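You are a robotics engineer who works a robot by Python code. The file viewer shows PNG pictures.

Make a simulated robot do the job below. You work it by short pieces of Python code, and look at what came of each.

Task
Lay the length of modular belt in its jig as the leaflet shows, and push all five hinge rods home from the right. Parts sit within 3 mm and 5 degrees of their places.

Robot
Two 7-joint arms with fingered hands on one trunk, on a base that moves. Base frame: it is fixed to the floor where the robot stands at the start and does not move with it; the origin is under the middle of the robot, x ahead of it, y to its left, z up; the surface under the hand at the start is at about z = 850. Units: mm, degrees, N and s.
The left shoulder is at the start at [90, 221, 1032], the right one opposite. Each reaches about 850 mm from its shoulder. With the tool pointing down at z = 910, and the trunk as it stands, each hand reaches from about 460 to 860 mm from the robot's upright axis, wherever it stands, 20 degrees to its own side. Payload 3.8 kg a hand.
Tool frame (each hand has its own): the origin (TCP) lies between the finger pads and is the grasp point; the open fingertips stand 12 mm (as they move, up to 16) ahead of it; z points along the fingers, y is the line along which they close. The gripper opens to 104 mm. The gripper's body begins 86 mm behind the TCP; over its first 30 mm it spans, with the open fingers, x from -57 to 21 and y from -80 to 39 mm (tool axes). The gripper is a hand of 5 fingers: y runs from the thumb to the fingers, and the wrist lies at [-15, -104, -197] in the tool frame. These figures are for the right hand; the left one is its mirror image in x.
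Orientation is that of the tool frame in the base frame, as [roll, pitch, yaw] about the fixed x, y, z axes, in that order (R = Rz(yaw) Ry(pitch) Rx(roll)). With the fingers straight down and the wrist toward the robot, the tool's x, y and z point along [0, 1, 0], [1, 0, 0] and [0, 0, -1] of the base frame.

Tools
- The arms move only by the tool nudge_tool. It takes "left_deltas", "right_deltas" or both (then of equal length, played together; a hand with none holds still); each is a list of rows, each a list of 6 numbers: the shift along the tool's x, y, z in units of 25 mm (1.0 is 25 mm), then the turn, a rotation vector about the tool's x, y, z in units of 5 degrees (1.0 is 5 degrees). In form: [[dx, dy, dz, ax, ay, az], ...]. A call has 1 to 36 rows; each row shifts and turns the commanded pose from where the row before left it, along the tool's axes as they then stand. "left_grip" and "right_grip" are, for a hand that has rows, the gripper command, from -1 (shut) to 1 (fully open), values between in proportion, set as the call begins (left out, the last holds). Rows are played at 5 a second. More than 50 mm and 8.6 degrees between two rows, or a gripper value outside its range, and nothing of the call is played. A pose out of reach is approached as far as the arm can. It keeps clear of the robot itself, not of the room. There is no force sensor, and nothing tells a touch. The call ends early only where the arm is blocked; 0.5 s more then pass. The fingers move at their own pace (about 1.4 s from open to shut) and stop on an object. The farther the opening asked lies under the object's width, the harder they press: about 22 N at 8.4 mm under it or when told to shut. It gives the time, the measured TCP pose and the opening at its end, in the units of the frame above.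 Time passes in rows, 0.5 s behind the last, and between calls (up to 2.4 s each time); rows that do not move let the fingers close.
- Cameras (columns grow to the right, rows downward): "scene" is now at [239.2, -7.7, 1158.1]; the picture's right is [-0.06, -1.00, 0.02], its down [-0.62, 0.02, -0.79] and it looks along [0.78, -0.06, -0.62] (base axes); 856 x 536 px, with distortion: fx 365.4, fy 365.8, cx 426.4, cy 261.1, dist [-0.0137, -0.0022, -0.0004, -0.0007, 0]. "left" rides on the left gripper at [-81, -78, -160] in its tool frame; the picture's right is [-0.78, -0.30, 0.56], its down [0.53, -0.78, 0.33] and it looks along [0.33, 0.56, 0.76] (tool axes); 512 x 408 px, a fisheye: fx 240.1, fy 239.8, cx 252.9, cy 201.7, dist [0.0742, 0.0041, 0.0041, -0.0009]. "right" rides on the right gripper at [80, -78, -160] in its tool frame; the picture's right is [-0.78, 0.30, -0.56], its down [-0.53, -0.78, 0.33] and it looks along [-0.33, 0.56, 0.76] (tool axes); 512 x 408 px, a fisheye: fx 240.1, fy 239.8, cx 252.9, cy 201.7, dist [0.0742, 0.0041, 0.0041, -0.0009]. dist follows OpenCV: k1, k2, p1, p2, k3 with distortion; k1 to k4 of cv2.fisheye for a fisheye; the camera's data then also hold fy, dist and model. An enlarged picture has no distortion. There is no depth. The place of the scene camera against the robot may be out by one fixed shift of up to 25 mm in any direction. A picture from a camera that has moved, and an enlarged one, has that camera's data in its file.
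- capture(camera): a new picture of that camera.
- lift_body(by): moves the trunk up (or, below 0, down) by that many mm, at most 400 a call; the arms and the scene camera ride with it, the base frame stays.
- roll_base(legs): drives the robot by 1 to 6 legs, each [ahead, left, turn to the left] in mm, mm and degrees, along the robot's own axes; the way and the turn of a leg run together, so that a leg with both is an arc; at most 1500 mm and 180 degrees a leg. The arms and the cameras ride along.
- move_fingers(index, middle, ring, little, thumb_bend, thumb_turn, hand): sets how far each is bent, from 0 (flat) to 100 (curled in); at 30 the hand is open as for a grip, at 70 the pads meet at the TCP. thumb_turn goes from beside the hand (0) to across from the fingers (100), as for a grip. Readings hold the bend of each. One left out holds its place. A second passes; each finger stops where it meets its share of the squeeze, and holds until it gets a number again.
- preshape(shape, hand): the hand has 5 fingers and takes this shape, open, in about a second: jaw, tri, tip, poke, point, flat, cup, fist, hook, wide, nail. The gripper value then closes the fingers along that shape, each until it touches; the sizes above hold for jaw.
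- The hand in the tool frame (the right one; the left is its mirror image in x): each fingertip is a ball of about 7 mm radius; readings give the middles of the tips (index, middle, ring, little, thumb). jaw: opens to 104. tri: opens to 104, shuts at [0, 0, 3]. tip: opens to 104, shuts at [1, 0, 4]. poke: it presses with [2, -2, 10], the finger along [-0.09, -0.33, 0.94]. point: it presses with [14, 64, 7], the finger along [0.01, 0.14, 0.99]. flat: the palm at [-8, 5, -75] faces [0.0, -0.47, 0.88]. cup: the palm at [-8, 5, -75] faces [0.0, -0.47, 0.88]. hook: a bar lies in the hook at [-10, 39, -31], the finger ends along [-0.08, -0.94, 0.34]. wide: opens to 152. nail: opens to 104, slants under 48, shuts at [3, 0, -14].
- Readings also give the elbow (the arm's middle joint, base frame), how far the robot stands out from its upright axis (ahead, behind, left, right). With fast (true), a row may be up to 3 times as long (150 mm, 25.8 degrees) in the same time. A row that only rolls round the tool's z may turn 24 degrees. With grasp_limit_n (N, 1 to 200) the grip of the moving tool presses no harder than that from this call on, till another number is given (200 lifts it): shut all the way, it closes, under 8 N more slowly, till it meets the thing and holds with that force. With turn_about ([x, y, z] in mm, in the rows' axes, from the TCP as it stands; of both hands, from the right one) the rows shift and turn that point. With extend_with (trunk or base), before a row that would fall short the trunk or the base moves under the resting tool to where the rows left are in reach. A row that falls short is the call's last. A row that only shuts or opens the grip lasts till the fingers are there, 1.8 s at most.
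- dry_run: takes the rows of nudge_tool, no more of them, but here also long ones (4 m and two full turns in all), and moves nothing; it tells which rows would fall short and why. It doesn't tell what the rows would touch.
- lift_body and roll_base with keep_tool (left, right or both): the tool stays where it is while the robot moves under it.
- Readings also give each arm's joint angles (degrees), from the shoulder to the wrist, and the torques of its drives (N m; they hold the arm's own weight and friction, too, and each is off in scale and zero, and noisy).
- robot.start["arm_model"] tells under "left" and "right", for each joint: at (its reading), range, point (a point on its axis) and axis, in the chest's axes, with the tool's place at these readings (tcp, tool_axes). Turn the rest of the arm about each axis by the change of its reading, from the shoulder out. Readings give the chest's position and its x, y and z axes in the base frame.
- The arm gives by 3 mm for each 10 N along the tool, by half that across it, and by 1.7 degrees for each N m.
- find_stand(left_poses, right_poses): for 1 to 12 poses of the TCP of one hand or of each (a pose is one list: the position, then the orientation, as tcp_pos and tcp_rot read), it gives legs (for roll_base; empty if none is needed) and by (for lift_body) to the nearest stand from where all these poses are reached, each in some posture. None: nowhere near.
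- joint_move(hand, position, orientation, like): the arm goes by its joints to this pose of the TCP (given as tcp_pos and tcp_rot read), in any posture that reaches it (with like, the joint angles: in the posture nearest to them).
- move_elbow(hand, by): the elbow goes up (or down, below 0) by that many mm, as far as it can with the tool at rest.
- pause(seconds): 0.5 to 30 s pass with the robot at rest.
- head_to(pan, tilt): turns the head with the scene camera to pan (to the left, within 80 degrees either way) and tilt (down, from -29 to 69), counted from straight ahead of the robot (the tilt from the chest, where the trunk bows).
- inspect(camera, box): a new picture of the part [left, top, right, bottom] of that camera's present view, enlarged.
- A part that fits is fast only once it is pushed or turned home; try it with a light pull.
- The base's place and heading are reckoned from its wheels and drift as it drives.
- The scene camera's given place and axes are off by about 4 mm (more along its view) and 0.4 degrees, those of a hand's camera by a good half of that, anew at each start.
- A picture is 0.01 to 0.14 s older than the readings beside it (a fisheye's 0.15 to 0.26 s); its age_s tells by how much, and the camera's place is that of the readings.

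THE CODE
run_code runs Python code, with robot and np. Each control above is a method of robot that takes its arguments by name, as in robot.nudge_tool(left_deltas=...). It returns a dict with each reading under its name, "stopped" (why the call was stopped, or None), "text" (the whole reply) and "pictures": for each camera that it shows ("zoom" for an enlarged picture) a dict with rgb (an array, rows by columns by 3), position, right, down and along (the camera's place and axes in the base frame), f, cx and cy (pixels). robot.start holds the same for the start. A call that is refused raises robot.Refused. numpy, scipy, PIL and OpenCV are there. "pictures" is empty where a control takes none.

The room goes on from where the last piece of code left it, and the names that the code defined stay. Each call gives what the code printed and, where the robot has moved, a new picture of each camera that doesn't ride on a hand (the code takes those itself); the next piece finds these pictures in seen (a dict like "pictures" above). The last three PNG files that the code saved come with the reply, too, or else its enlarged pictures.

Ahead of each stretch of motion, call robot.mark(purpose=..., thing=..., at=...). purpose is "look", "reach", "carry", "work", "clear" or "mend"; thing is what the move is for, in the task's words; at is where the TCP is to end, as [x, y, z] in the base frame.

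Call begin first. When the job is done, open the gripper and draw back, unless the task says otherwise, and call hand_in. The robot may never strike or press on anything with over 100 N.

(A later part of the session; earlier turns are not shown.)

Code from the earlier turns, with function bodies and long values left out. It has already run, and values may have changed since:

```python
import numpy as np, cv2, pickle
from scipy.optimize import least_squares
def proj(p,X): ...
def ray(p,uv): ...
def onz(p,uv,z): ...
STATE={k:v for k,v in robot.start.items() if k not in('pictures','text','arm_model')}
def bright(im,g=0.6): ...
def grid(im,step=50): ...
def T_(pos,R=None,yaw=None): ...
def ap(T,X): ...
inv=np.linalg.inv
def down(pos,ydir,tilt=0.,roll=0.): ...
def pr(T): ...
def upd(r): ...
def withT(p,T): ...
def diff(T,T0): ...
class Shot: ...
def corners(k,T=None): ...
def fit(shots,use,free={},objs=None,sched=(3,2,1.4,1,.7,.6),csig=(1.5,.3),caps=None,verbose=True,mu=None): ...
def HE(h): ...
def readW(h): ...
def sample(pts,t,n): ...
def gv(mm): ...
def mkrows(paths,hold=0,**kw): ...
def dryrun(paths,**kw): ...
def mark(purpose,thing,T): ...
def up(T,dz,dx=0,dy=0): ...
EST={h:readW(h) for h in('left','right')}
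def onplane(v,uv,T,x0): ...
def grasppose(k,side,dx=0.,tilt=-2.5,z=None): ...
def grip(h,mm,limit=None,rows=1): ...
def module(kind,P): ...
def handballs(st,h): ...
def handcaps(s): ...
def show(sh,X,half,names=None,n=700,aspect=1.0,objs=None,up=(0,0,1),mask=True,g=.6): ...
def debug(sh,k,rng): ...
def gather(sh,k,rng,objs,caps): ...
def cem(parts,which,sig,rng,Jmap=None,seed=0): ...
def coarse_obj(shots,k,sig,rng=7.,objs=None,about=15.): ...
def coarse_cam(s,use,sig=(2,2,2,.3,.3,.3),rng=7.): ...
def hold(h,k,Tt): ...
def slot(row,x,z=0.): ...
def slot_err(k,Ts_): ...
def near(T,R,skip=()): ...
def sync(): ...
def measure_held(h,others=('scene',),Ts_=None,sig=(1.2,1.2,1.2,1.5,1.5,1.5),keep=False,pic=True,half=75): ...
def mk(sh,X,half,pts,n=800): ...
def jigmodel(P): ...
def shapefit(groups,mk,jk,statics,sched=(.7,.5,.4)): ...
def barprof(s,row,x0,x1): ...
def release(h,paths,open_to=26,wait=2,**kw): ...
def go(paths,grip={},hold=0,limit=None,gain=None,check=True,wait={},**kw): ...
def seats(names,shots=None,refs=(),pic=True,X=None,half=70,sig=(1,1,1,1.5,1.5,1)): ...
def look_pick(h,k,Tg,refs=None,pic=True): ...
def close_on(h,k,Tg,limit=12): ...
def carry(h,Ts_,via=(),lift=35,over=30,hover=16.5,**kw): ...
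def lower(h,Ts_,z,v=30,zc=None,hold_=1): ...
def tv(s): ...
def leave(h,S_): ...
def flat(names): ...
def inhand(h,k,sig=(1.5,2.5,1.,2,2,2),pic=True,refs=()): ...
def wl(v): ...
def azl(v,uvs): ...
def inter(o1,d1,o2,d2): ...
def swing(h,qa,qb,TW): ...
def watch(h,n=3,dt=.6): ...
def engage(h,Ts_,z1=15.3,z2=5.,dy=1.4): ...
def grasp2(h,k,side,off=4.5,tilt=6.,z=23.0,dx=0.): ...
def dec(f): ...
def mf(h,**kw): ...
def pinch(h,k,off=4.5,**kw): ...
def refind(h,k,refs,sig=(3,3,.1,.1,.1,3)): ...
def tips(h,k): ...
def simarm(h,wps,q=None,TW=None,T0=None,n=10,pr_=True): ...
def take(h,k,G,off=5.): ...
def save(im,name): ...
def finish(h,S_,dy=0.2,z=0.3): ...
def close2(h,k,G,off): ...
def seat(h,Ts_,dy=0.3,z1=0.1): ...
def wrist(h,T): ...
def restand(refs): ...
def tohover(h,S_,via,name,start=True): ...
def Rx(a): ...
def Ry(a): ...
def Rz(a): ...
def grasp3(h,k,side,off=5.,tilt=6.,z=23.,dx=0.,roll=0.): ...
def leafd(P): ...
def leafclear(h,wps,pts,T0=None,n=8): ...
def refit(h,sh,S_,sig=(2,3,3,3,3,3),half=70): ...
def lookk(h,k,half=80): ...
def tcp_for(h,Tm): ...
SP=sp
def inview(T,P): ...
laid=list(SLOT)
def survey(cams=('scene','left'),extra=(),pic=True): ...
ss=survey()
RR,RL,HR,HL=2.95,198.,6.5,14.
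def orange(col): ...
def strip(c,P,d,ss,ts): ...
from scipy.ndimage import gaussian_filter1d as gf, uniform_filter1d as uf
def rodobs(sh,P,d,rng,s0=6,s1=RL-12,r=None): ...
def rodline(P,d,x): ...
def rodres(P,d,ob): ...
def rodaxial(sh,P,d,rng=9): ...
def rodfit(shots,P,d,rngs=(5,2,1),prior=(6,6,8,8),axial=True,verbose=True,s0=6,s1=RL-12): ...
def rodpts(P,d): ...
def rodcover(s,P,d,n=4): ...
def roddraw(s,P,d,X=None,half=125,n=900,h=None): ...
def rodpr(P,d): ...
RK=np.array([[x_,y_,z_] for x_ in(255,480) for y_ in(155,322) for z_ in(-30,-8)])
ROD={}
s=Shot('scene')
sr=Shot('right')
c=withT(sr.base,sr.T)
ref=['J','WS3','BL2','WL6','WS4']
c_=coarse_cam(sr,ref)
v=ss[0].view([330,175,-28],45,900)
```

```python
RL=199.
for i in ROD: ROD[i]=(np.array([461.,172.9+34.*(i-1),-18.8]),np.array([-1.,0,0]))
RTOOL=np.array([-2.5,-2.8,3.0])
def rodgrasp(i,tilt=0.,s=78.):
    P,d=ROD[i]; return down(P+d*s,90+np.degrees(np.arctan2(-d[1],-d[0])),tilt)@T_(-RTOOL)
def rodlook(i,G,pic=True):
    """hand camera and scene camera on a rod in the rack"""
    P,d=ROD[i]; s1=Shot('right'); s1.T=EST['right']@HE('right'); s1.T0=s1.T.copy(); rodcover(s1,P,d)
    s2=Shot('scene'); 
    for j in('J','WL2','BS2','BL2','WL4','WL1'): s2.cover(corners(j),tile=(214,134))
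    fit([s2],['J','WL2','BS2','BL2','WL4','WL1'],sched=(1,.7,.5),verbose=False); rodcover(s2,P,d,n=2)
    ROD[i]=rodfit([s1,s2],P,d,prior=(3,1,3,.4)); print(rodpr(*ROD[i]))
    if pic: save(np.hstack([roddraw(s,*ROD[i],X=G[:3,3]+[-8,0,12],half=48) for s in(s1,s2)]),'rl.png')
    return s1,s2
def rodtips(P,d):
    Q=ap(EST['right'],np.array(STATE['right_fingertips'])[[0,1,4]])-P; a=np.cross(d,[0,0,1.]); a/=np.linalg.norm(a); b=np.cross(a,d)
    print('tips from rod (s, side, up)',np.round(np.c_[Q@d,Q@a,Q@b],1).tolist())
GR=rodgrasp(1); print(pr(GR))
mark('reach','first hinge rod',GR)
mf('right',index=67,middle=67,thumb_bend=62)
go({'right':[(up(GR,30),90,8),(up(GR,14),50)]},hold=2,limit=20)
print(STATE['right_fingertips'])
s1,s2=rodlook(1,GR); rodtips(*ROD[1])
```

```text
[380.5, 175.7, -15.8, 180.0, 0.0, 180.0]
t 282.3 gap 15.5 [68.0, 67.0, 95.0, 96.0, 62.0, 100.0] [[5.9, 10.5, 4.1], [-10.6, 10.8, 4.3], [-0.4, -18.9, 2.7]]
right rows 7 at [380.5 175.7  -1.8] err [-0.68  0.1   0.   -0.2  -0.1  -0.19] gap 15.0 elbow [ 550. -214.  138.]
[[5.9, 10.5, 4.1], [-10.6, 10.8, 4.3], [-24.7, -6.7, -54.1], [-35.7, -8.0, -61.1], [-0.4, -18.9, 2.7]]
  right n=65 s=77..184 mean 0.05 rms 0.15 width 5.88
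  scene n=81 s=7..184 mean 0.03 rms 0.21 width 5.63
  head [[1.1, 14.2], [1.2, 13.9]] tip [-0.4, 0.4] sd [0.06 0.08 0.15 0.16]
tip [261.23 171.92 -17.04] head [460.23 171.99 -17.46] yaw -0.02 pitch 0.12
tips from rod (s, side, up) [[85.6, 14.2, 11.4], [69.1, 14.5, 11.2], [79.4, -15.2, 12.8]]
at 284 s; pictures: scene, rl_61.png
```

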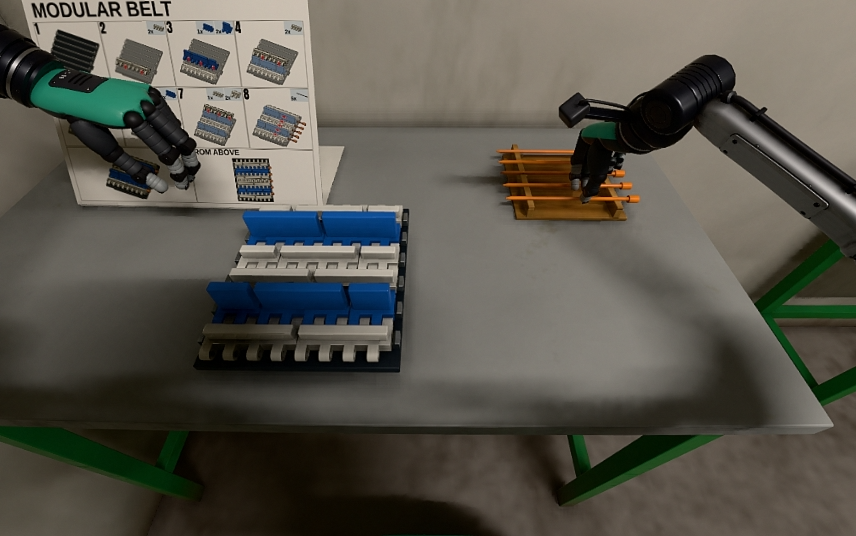

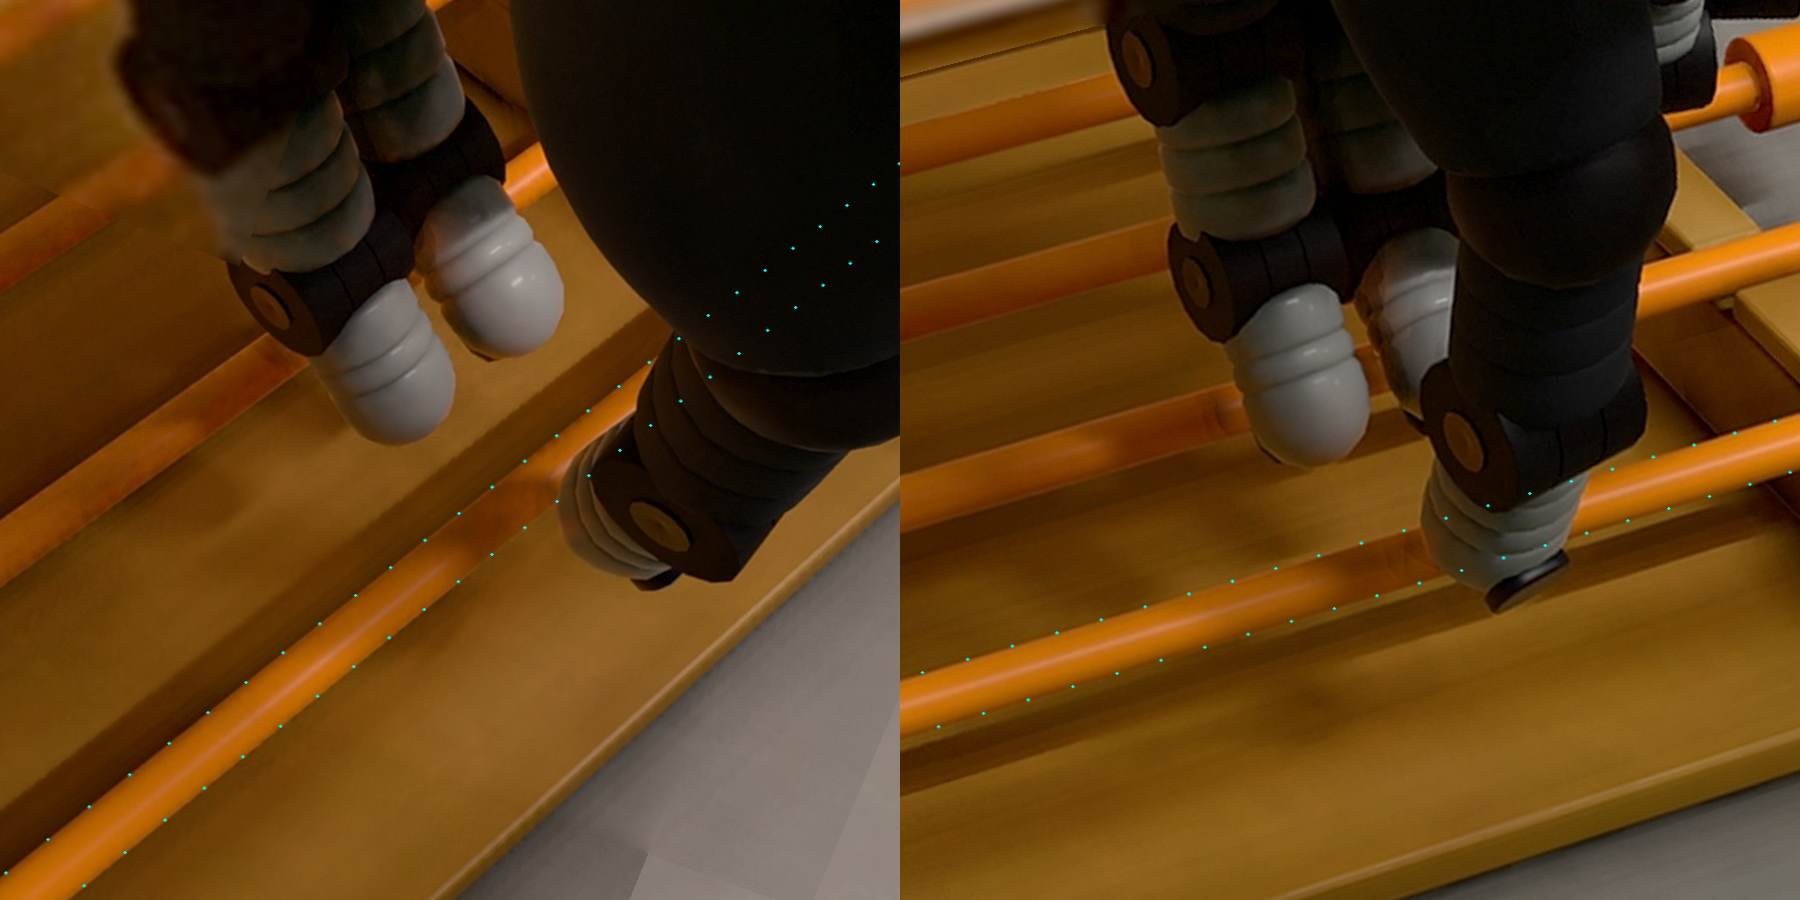

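```python
def tipdraw(s,X,half=22,n=900,r=7.):
    v=s.view(X,half,n); im=bright(v['rgb'],.6).copy()
    for p in ap(EST['right'],np.array(STATE['right_fingertips'])[[0,1,4]]):
        uv=proj(v,[p])[0]; rr=r*v['f']/np.linalg.norm(p-v['position']); cv2.circle(im,tuple(np.round(uv*16).astype(int)),int(rr*16),(255,0,0),1,cv2.LINE_AA,4); cv2.circle(im,tuple(np.round(uv).astype(int)),2,(255,0,0),-1)
    return im,v
X=ap(EST['right'],[0,-3,3]); s2.cover(ap(EST['right'],np.array([[-25,-30,15],[25,30,-15]])))
a,va=tipdraw(s1,X,28); b,vb=tipdraw(s2,X,28); save(np.hstack([grid(a),grid(b)]),'tp.png')
```

```text
at 284 s; pictures: tp_62.png
```

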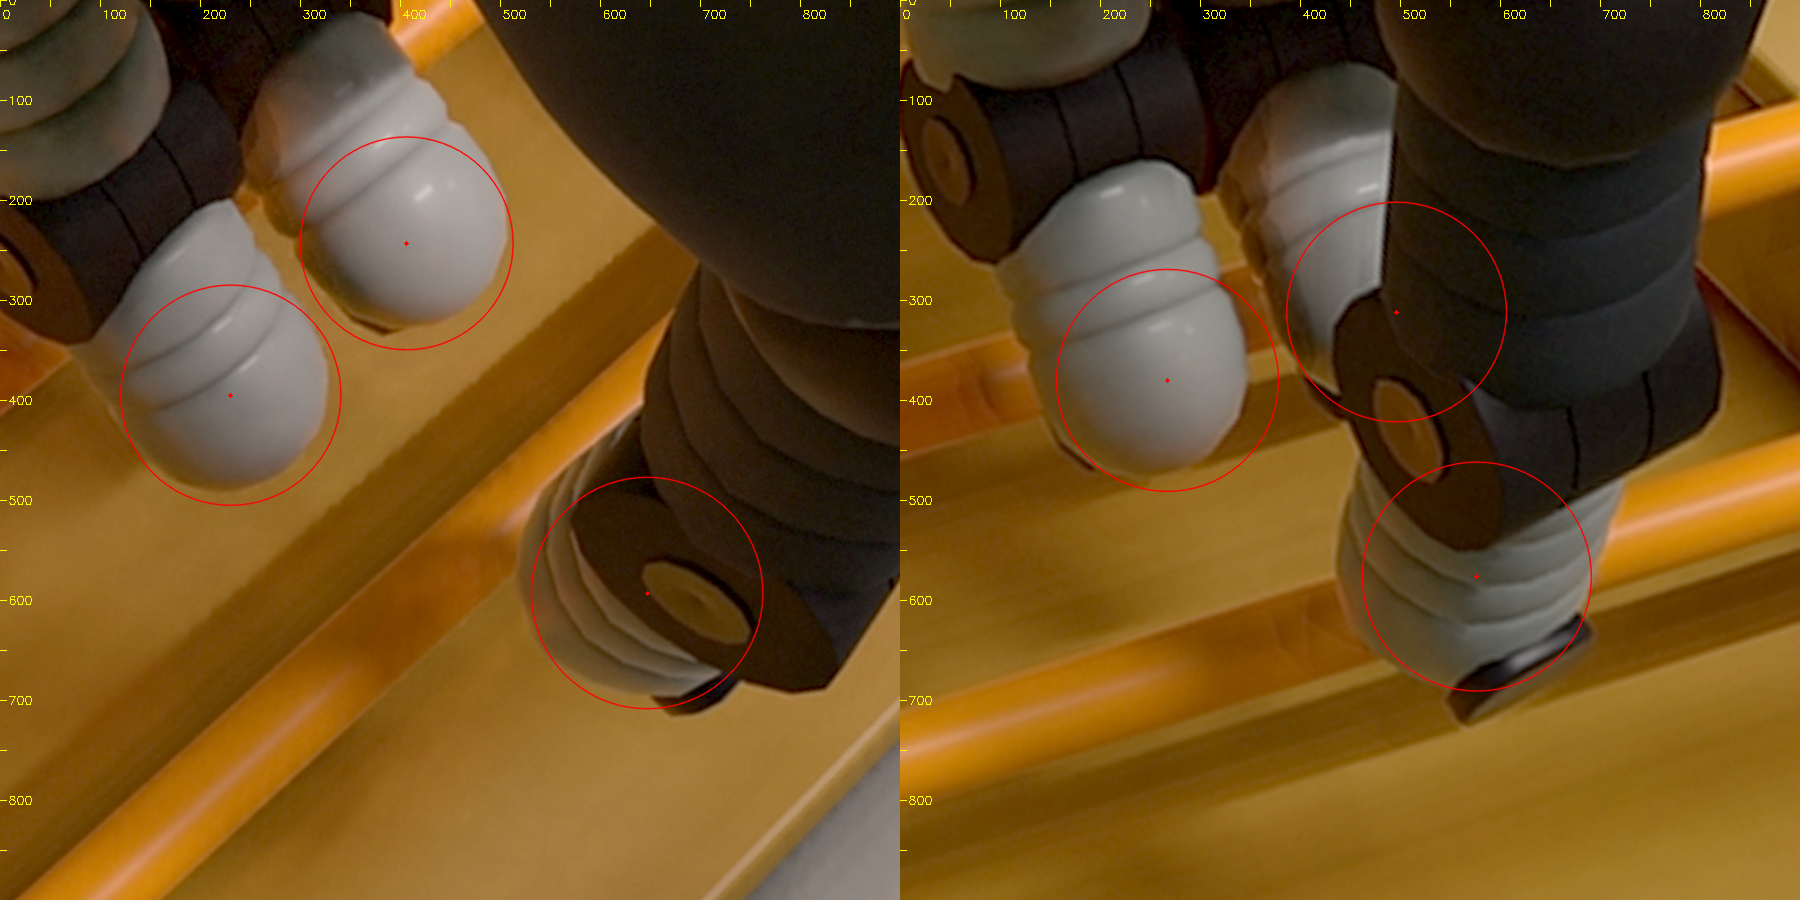

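```python
ROD[1]=(np.array([460.3,172.2,-17.7]),np.array([-1.,0,0])); GR=rodgrasp(1)
go({'right':[(GR,30)]},hold=2,limit=20)
mf('right',index=72,middle=72,thumb_bend=70)
s1,s2=rodlook(1,GR); rodtips(*ROD[1])
```

```text
right rows 5 at [379.8 175.  -14.7] err [ 0.1  -0.91  0.1  -0.2  -0.1  -0.19] gap 15.0 elbow [ 552. -214.  138.]
t 286.6 gap 0.0 [73.0, 72.0, 95.0, 96.0, 70.0, 100.0] [[4.6, -0.6, 0.2], [-11.9, 3.0, 1.0], [-1.3, -10.7, 4.2]]
  right n=53 s=89..184 mean 0.01 rms 0.19 width 5.76
  scene n=76 s=7..184 mean 0.02 rms 0.16 width 5.64
  head [[1.9, 14.1], [2.0, 13.7]] tip [-1.7, 0.2] sd [0.08 0.09 0.17 0.17]
tip [260.3  170.34 -15.69] head [459.3  169.79 -15.71] yaw 0.16 pitch 0.01
tips from rod (s, side, up) [[84.1, 4.4, 0.8], [67.6, 8.0, 0.0], [78.2, -5.7, -3.2]]
at 287 s; pictures: scene, rl_63.png
```

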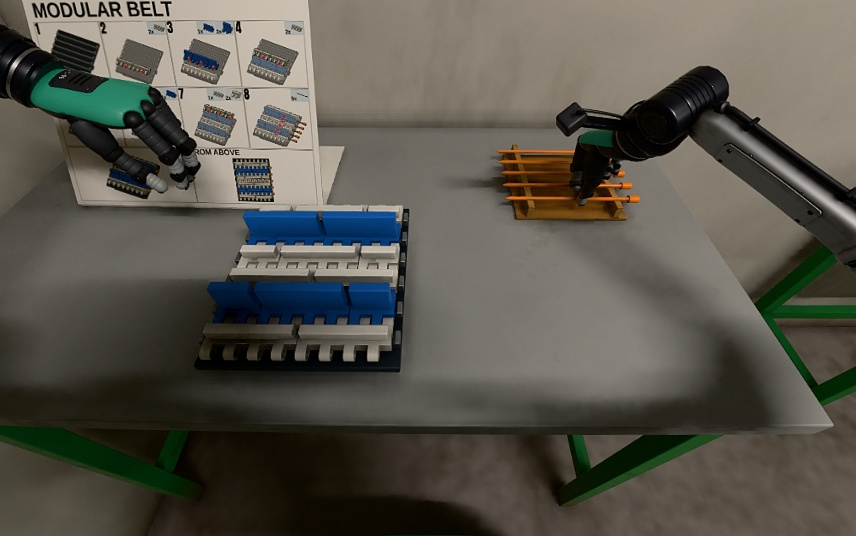

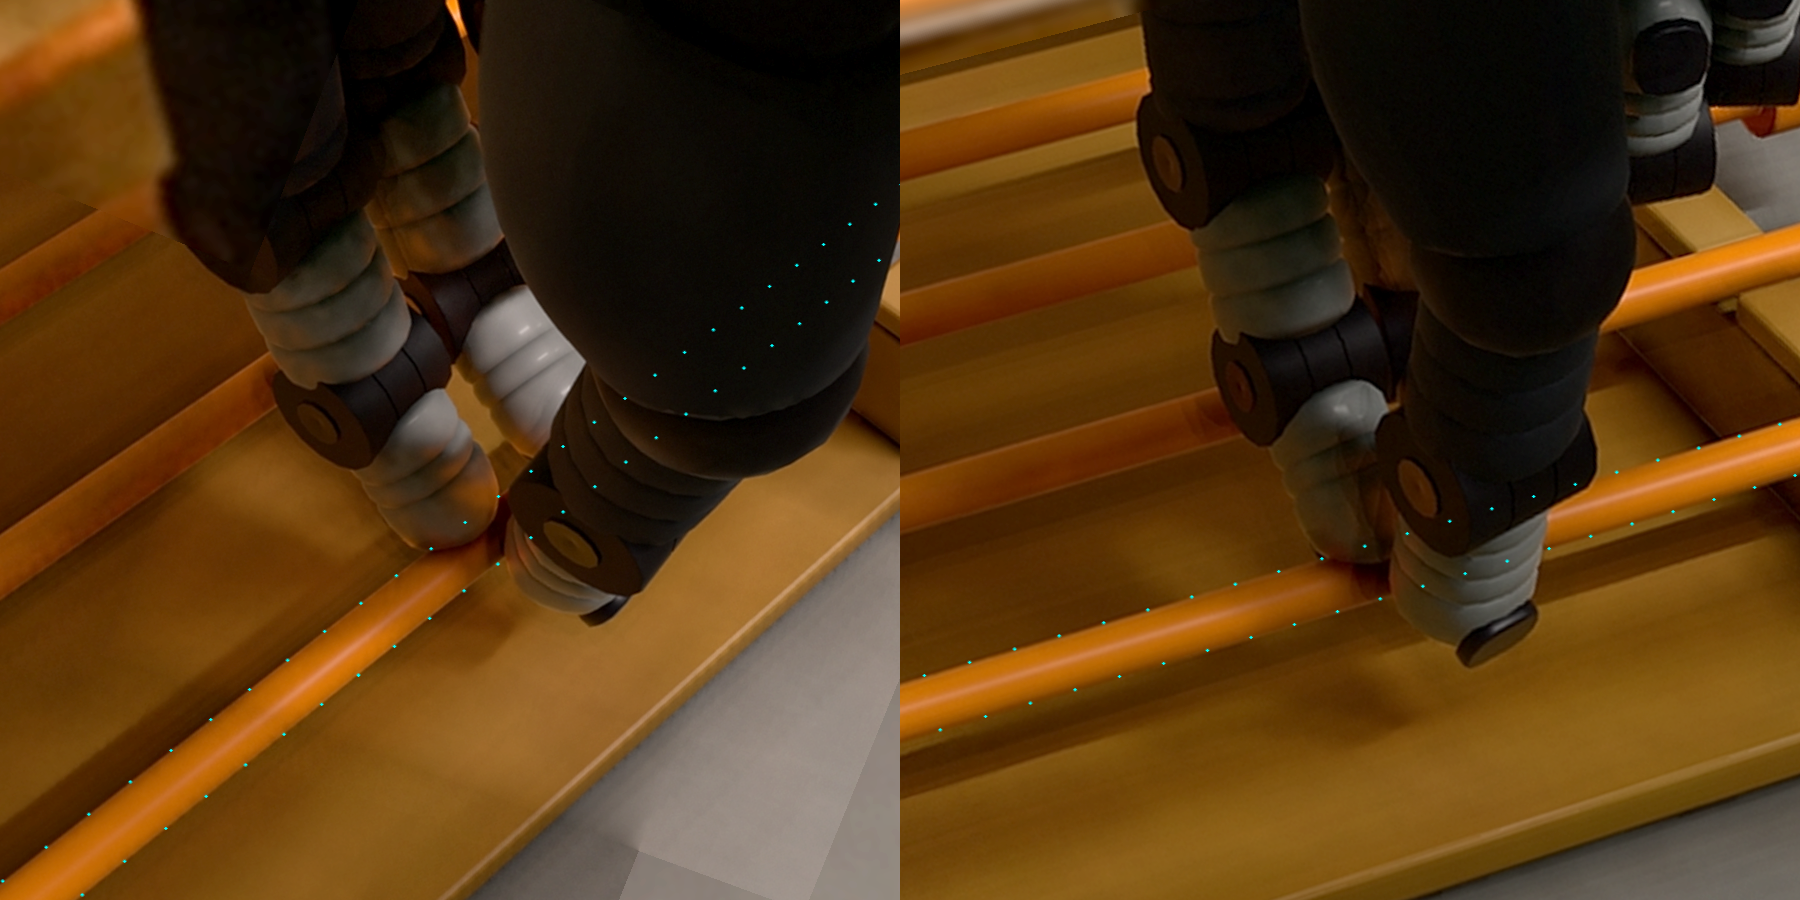

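```python
X=ap(EST['right'],[0,-3,3]); s2.cover(ap(EST['right'],np.array([[-25,-30,15],[25,30,-15]])))
sl=Shot('left'); 
for j in('J','WL2','BS2','BL2','WL4','WL1','BL1'): sl.cover(corners(j),tile=(135,135))
coarse_cam(sl,['J','WL2','BS2','BL2','WL4','WL1','BL1']); fit([sl],['J','WL2','BS2','BL2','WL4','WL1','BL1'],sched=(1,.7,.5),verbose=False); sl.cover(ap(EST['right'],np.array([[-25,-30,15],[25,30,-15]])))
a,va=tipdraw(s1,X,24,620); b,vb=tipdraw(s2,X,24,620); c,vc=tipdraw(sl,X,24,620); save(np.hstack([grid(a),grid(b),grid(c)]),'tp.png')
print(diff(readW('right'),EST['right']),STATE['right_fingertips'],STATE['time_s'])
```

```text
[-0.36  0.42  3.5  -0.1   0.   -0.19] [[4.6, -0.6, 0.2], [-11.9, 3.0, 1.0], [-24.7, -6.7, -54.1], [-35.7, -8.0, -61.1], [-1.3, -10.7, 4.2]] 286.6
at 287 s; pictures: tp_64.png
```

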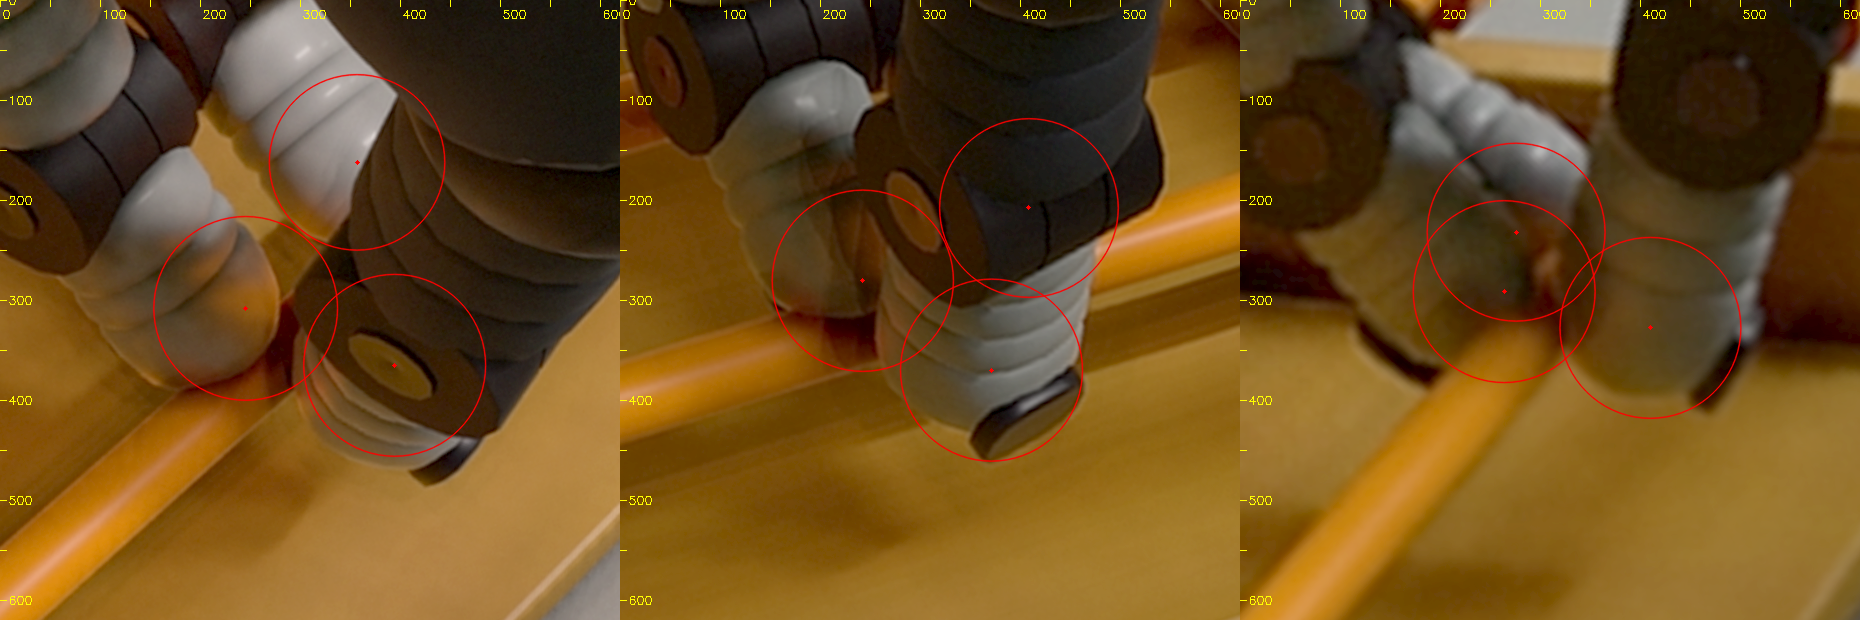

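```python
upd(robot.pause(seconds=0.5)); print(STATE['time_s'],STATE['right_fingertips'],STATE['right_bend'],STATE['right_finger_gap'],diff(readW('right'),EST['right']))
def threeviews(half=24):
    X=ap(EST['right'],[0,-3,3]); box=ap(EST['right'],np.array([[x_,y_,z_] for x_ in(-25,25) for y_ in(-28,22) for z_ in(-18,18)])); out=[]
    s1=Shot('right'); s1.T=EST['right']@HE('right'); s1.T0=s1.T.copy(); out.append(s1)
    for cam in('scene','left'):
        s=Shot(cam); ref=['J','WL2','BS2','BL2','WL4','WL1','BL1']
        for j in ref: s.cover(corners(j),tile=(214,134) if cam=='scene' else (135,135))
        coarse_cam(s,ref); fit([s],ref,sched=(1,.7,.5),verbose=False); out.append(s)
    for s in out: s.cover(box)
    save(np.hstack([grid(tipdraw(s,X,half,620,r=6.2)[0]) for s in out]),'tp.png'); return out
s3=threeviews()
```

```text
287.1 [[4.6, -0.6, 0.2], [-11.9, 3.0, 1.0], [-24.7, -6.7, -54.1], [-35.7, -8.0, -61.1], [-0.8, -9.7, 2.9]] [73.0, 72.0, 95.0, 96.0, 70.0, 100.0] 0.0 [-0.43  0.06  4.    0.2  -0.1  -0.09]
at 287 s; pictures: scene, tp_65.png
```

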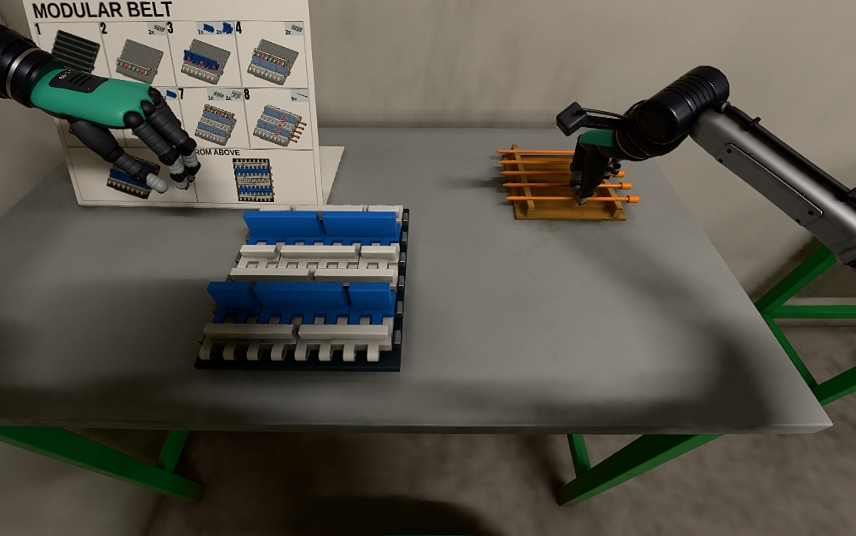

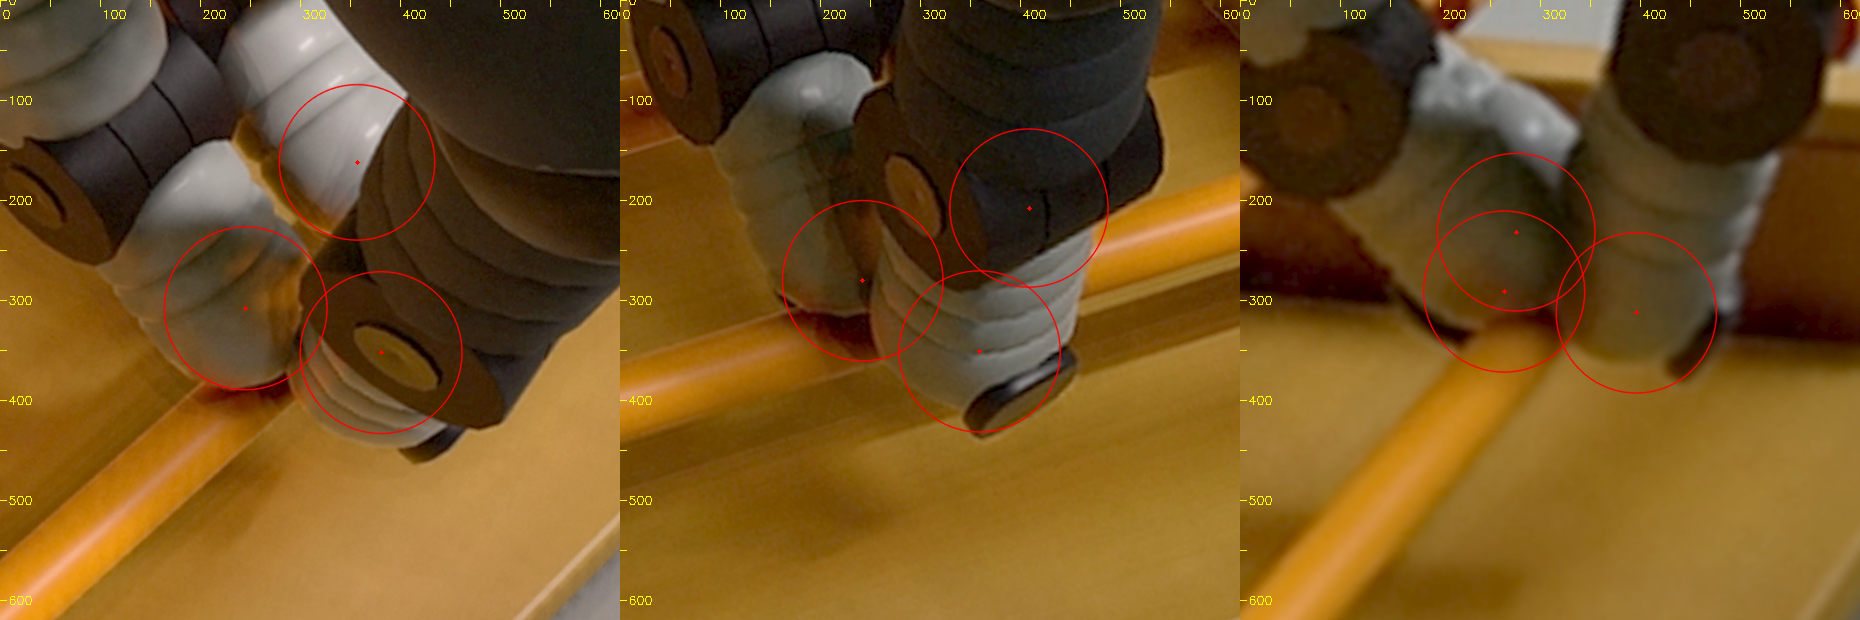

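```python
v=ss[0].view([330,175,-28],45,900)
def above(v,uv,base):
    d=ray(v,np.array([uv]))[0]; o=v['position']; t=((base[:2]-o[:2])@d[:2])/(d[:2]@d[:2]); return o+d*t
for z0 in(-44.8,-44.):
    A=onz(v,np.array([[72,853]]),z0)[0]; B=above(v,[72,810],A); C=onz(v,np.array([[215,769]]),B[2])[0]; D=above(v,[209,622],C); E=above(v,[208,590],C); print(A,B,C,D,E)
# present pose of the hand from scene + left views of fingertips, rod from all views
for s in s3: rodcover(s,*ROD[1],n=3)
print('scene+left+SP'); P,d=rodfit([s3[1],s3[2]],[460.5,172.5,-18.5],[-1,0,0],prior=(3,3,3,.2)); print(rodpr(P,d))
for z_ in(-17,-18,-19,-20):
    P,d=rodfit([s3[1]],[460.5,172.5,z_],[-1,0,0],prior=(3,.01,3,.01),verbose=False,axial=False); P2,d2=rodfit([ss[0]],[460.5,172.5,z_],[-1,0,0],prior=(3,.01,3,.01),verbose=False,axial=False); P3,d3=rodfit([s3[2]],[460.5,172.5,z_],[-1,0,0],prior=(3,.01,3,.01),verbose=False,axial=False)
    print(z_,'now',np.round(P+d*78,2),'before',np.round(P2+d2*78,2),'left now',np.round(P3+d3*78,2))
```

```text
[280.39 150.26 -44.8 ] [280.58 150.19 -39.33] [295.39 150.59 -39.33] [295.25 150.64 -20.95] [295.24 150.64 -17.05]
[280.11 149.39 -44.  ] [280.3  149.33 -38.54] [295.08 149.73 -38.54] [294.94 149.78 -20.2 ] [294.93 149.78 -16.3 ]
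scene+left+SP
  scene n=182 s=7..184 mean 0.00 rms 0.19 width 5.69
  left n=207 s=64..184 mean -0.00 rms 0.35 width 6.03
  head [[2.1, 14.2], [2.2, 13.5]] tip [-0.4] sd [0.16 0.15 0.42 0.37]
tip [259.43 173.49 -18.29] head [458.37 169.71 -15.8 ] yaw 1.09 pitch -0.72
-17 now [382.5  171.48 -17.  ] before [382.5  170.59 -17.  ] left now [382.5  171.25 -17.  ]
-18 now [382.5  172.71 -18.  ] before [382.5 171.8 -18. ] left now [382.5  172.08 -18.  ]
-19 now [382.5  173.92 -19.  ] before [382.5  173.02 -19.  ] left now [382.5  172.95 -19.  ]
-20 now [382.5  175.12 -20.  ] before [382.5  174.24 -20.  ] left now [382.5  173.81 -20.  ]
at 287 s; pictures: 2418_zoom.png, 2419_zoom.png, 2420_zoom.png
```

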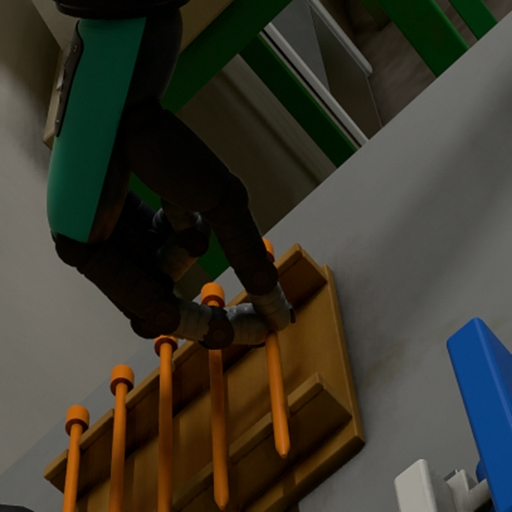

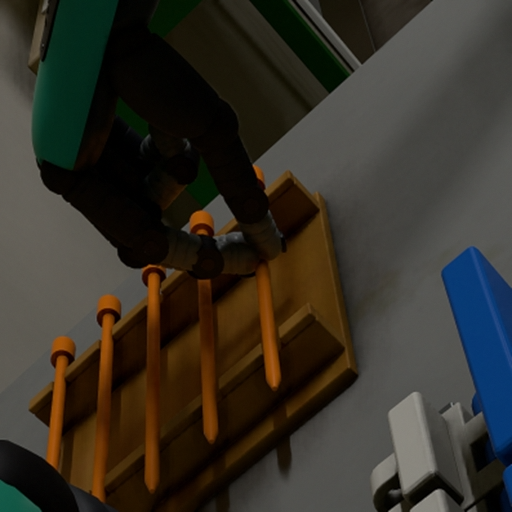

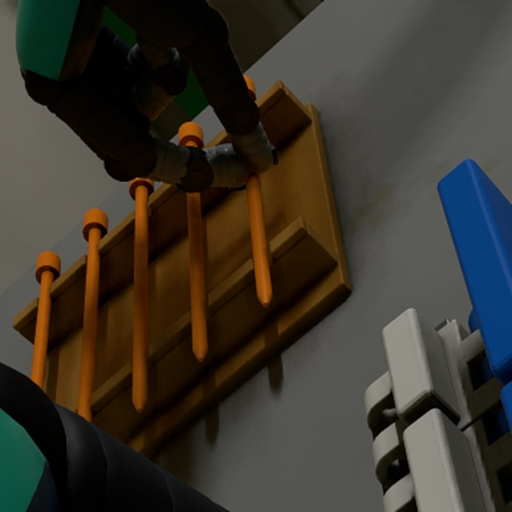

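```python
RTOOL=np.array([-2.5,1.0,2.0])
ROD[1]=(np.array([460.3,172.4,-17.9]),np.array([-1.,0,0])); GR=rodgrasp(1); print(pr(GR))
mark('mend','first hinge rod',GR)
mf('right',index=66,middle=66,thumb_bend=62)
go({'right':[(GR,12)]},hold=2,limit=20)
print(STATE['right_fingertips'])
s3=threeviews()
for s in s3[:2]: rodcover(s,*ROD[1],n=3)
P,d=rodfit([s3[1]],[460.3,172.5,-17.9],[-1,0,0],prior=(3,.01,3,.01)); print(rodpr(P,d)); rodtips(P,d)
P2,d2=rodfit([s3[0]],P,d,prior=(3,.01,3,.01),axial=False); print(rodpr(P2,d2)); rodtips(P2,d2)
```

```text
[379.8, 171.4, -15.9, 180.0, 0.0, 180.0]
t 288.3 gap 16.5 [68.0, 66.0, 95.0, 96.0, 62.0, 100.0] [[6.1, 11.4, 3.6], [-11.5, 11.9, 3.9], [-3.4, -18.7, 2.6]]
right rows 6 at [379.8 171.4 -15.9] err [ 0.58  0.07  0.3  -0.1  -0.2  -0.19] gap 16.4 elbow [ 550. -218.  135.]
[[6.1, 12.0, 4.3], [-11.5, 11.9, 3.9], [-24.7, -6.7, -54.1], [-35.7, -8.0, -61.1], [-2.5, -17.9, 3.6]]
  scene n=173 s=7..184 mean 0.04 rms 0.28 width 5.70
  head [[-0.1, 14.2], [-0.0, 14.1]] tip [-0.5] sd [0.05 0.01 0.1  0.01]
tip [261.4  171.25 -17.9 ] head [460.4  170.98 -17.9 ] yaw 0.08 pitch 0.00
tips from rod (s, side, up) [[86.7, 12.3, -2.3], [69.1, 12.2, -1.9], [78.1, -17.6, -1.6]]
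  right n=101 s=59..184 mean -0.00 rms 0.08 width 5.86
tip [261.4  170.69 -17.9 ] head [460.4  170.66 -17.9 ] yaw 0.01 pitch 0.00
tips from rod (s, side, up) [[86.7, 12.7, -2.3], [69.1, 12.6, -1.9], [78.1, -17.2, -1.6]]
at 290 s; pictures: scene, tp_66.png
```

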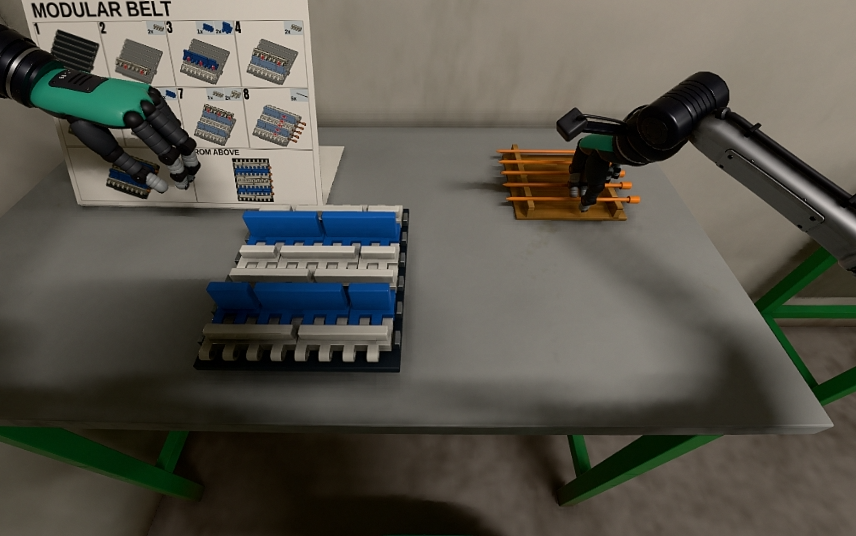

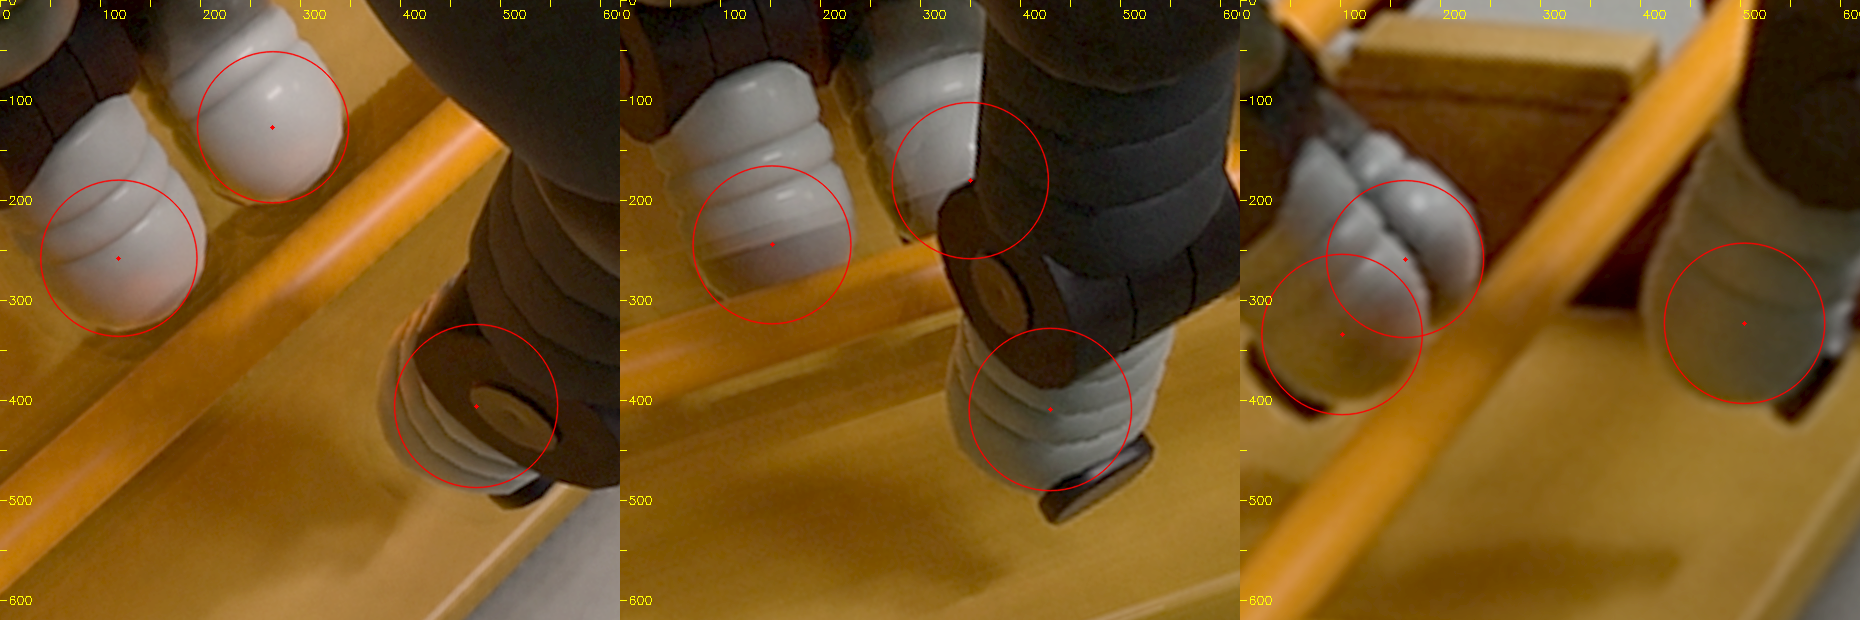

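```python
mf('right',index=69.5,middle=69.5,thumb_bend=73)
upd(robot.pause(seconds=0.5)); print(STATE['right_fingertips'],STATE['right_finger_gap'],diff(readW('right'),EST['right']))
s3=threeviews()
for s in s3[:2]: rodcover(s,*ROD[1],n=3)
P,d=rodfit(s3[:2],P,d,prior=(3,3,3,3)); print(rodpr(P,d)); rodtips(P,d)
```

```text
t 290.7 gap 2.0 [65.0, 66.0, 95.0, 96.0, 70.0, 100.0] [[7.5, 10.8, 4.6], [-12.0, 11.4, 4.9], [0.0, -5.1, 2.1]]
[[6.5, 9.3, 5.5], [-10.9, 6.5, 4.9], [-24.7, -6.7, -54.1], [-35.7, -8.0, -61.1], [-0.2, -1.1, 1.6]] 0.0 [-0.48 -0.5  -0.2  -0.1  -0.2  -0.09]
  right n=4 s=94..167 mean 0.04 rms 0.50 width 5.70
  scene n=45 s=7..164 mean -0.02 rms 0.67 width 5.72
  head [] tip [-8.4] sd [0.44 0.38 0.77 0.65]
tip [269.75 168.54 -14.7 ] head [468.75 169.01 -15.46] yaw -0.13 pitch 0.22
tips from rod (s, side, up) [[95.4, 11.9, -6.3], [78.0, 9.1, -5.6], [88.7, 1.5, -2.4]]
at 291 s; pictures: scene, tp_67.png
```

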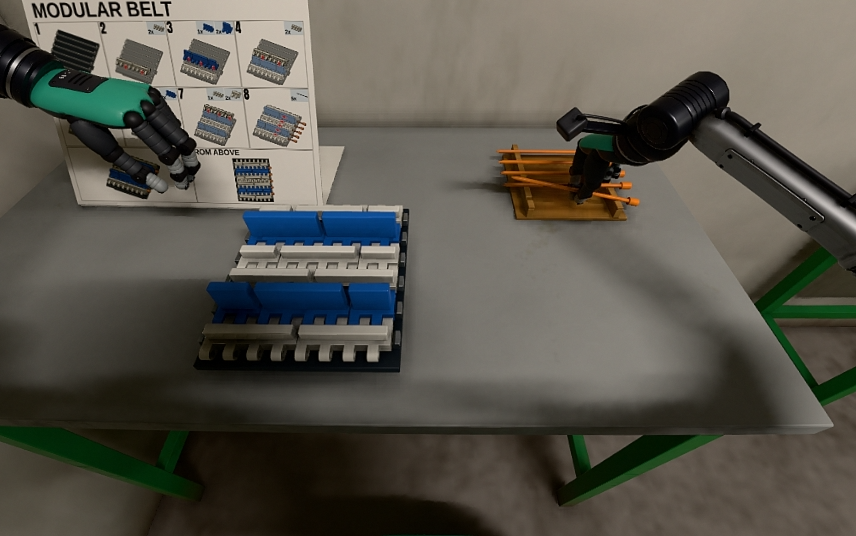

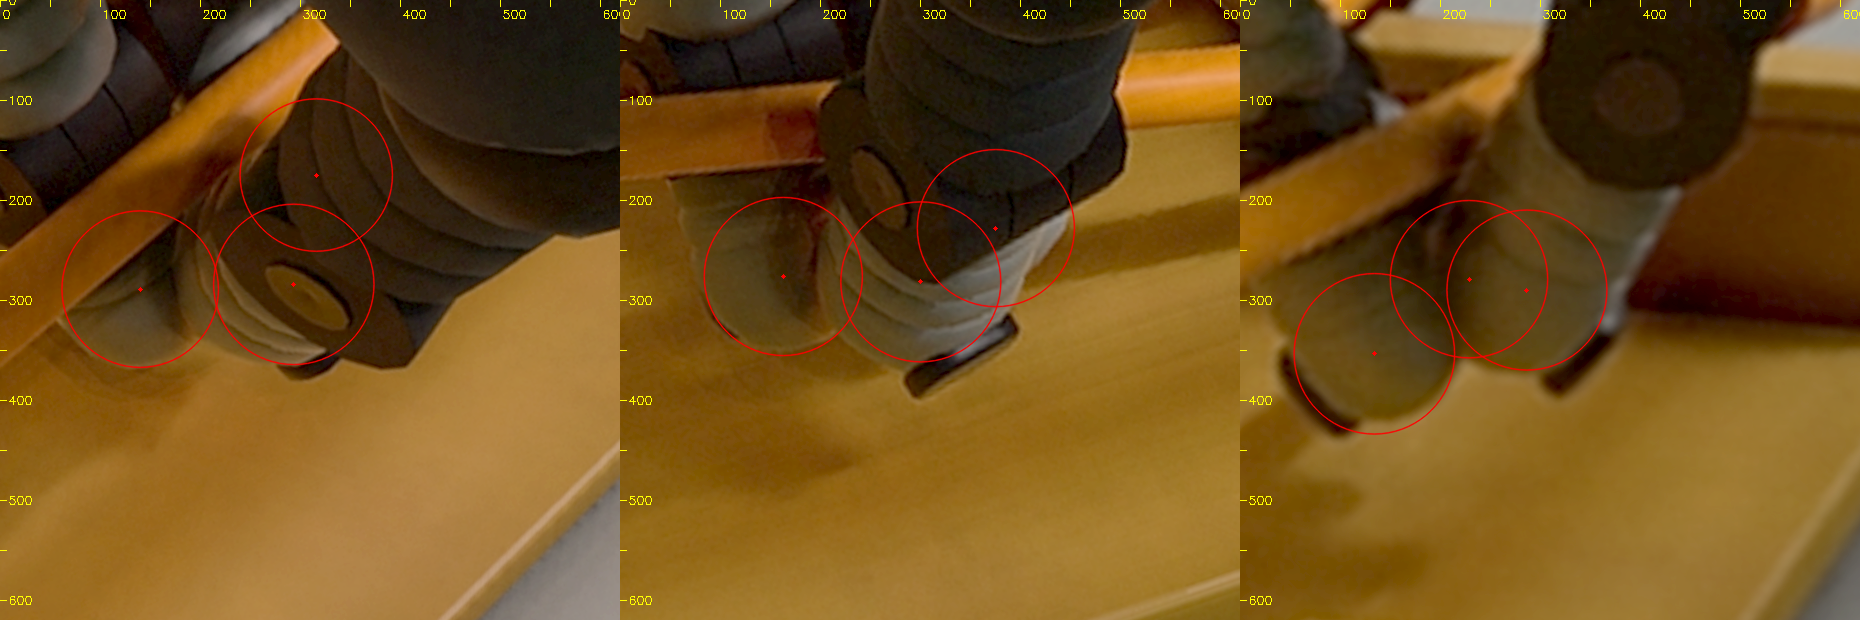

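```python
for s in s3: s.cover(np.array([[x_,y_,z_] for x_ in(250,485) for y_ in(150,230) for z_ in(-30,25)]),tile=(143,90) if s.cam=='scene' else (100,100))
vs=[s.view([365,180,-8],125,900) for s in s3]
save(np.hstack([grid(bright(v['rgb'],.7)) for v in vs[:2]]),'ra.png'); save(grid(bright(s3[2].view([365,180,-8],70,900)['rgb'],.7)),'rb.png')
```

```text
at 291 s; pictures: ra_68.png, rb_69.png
```

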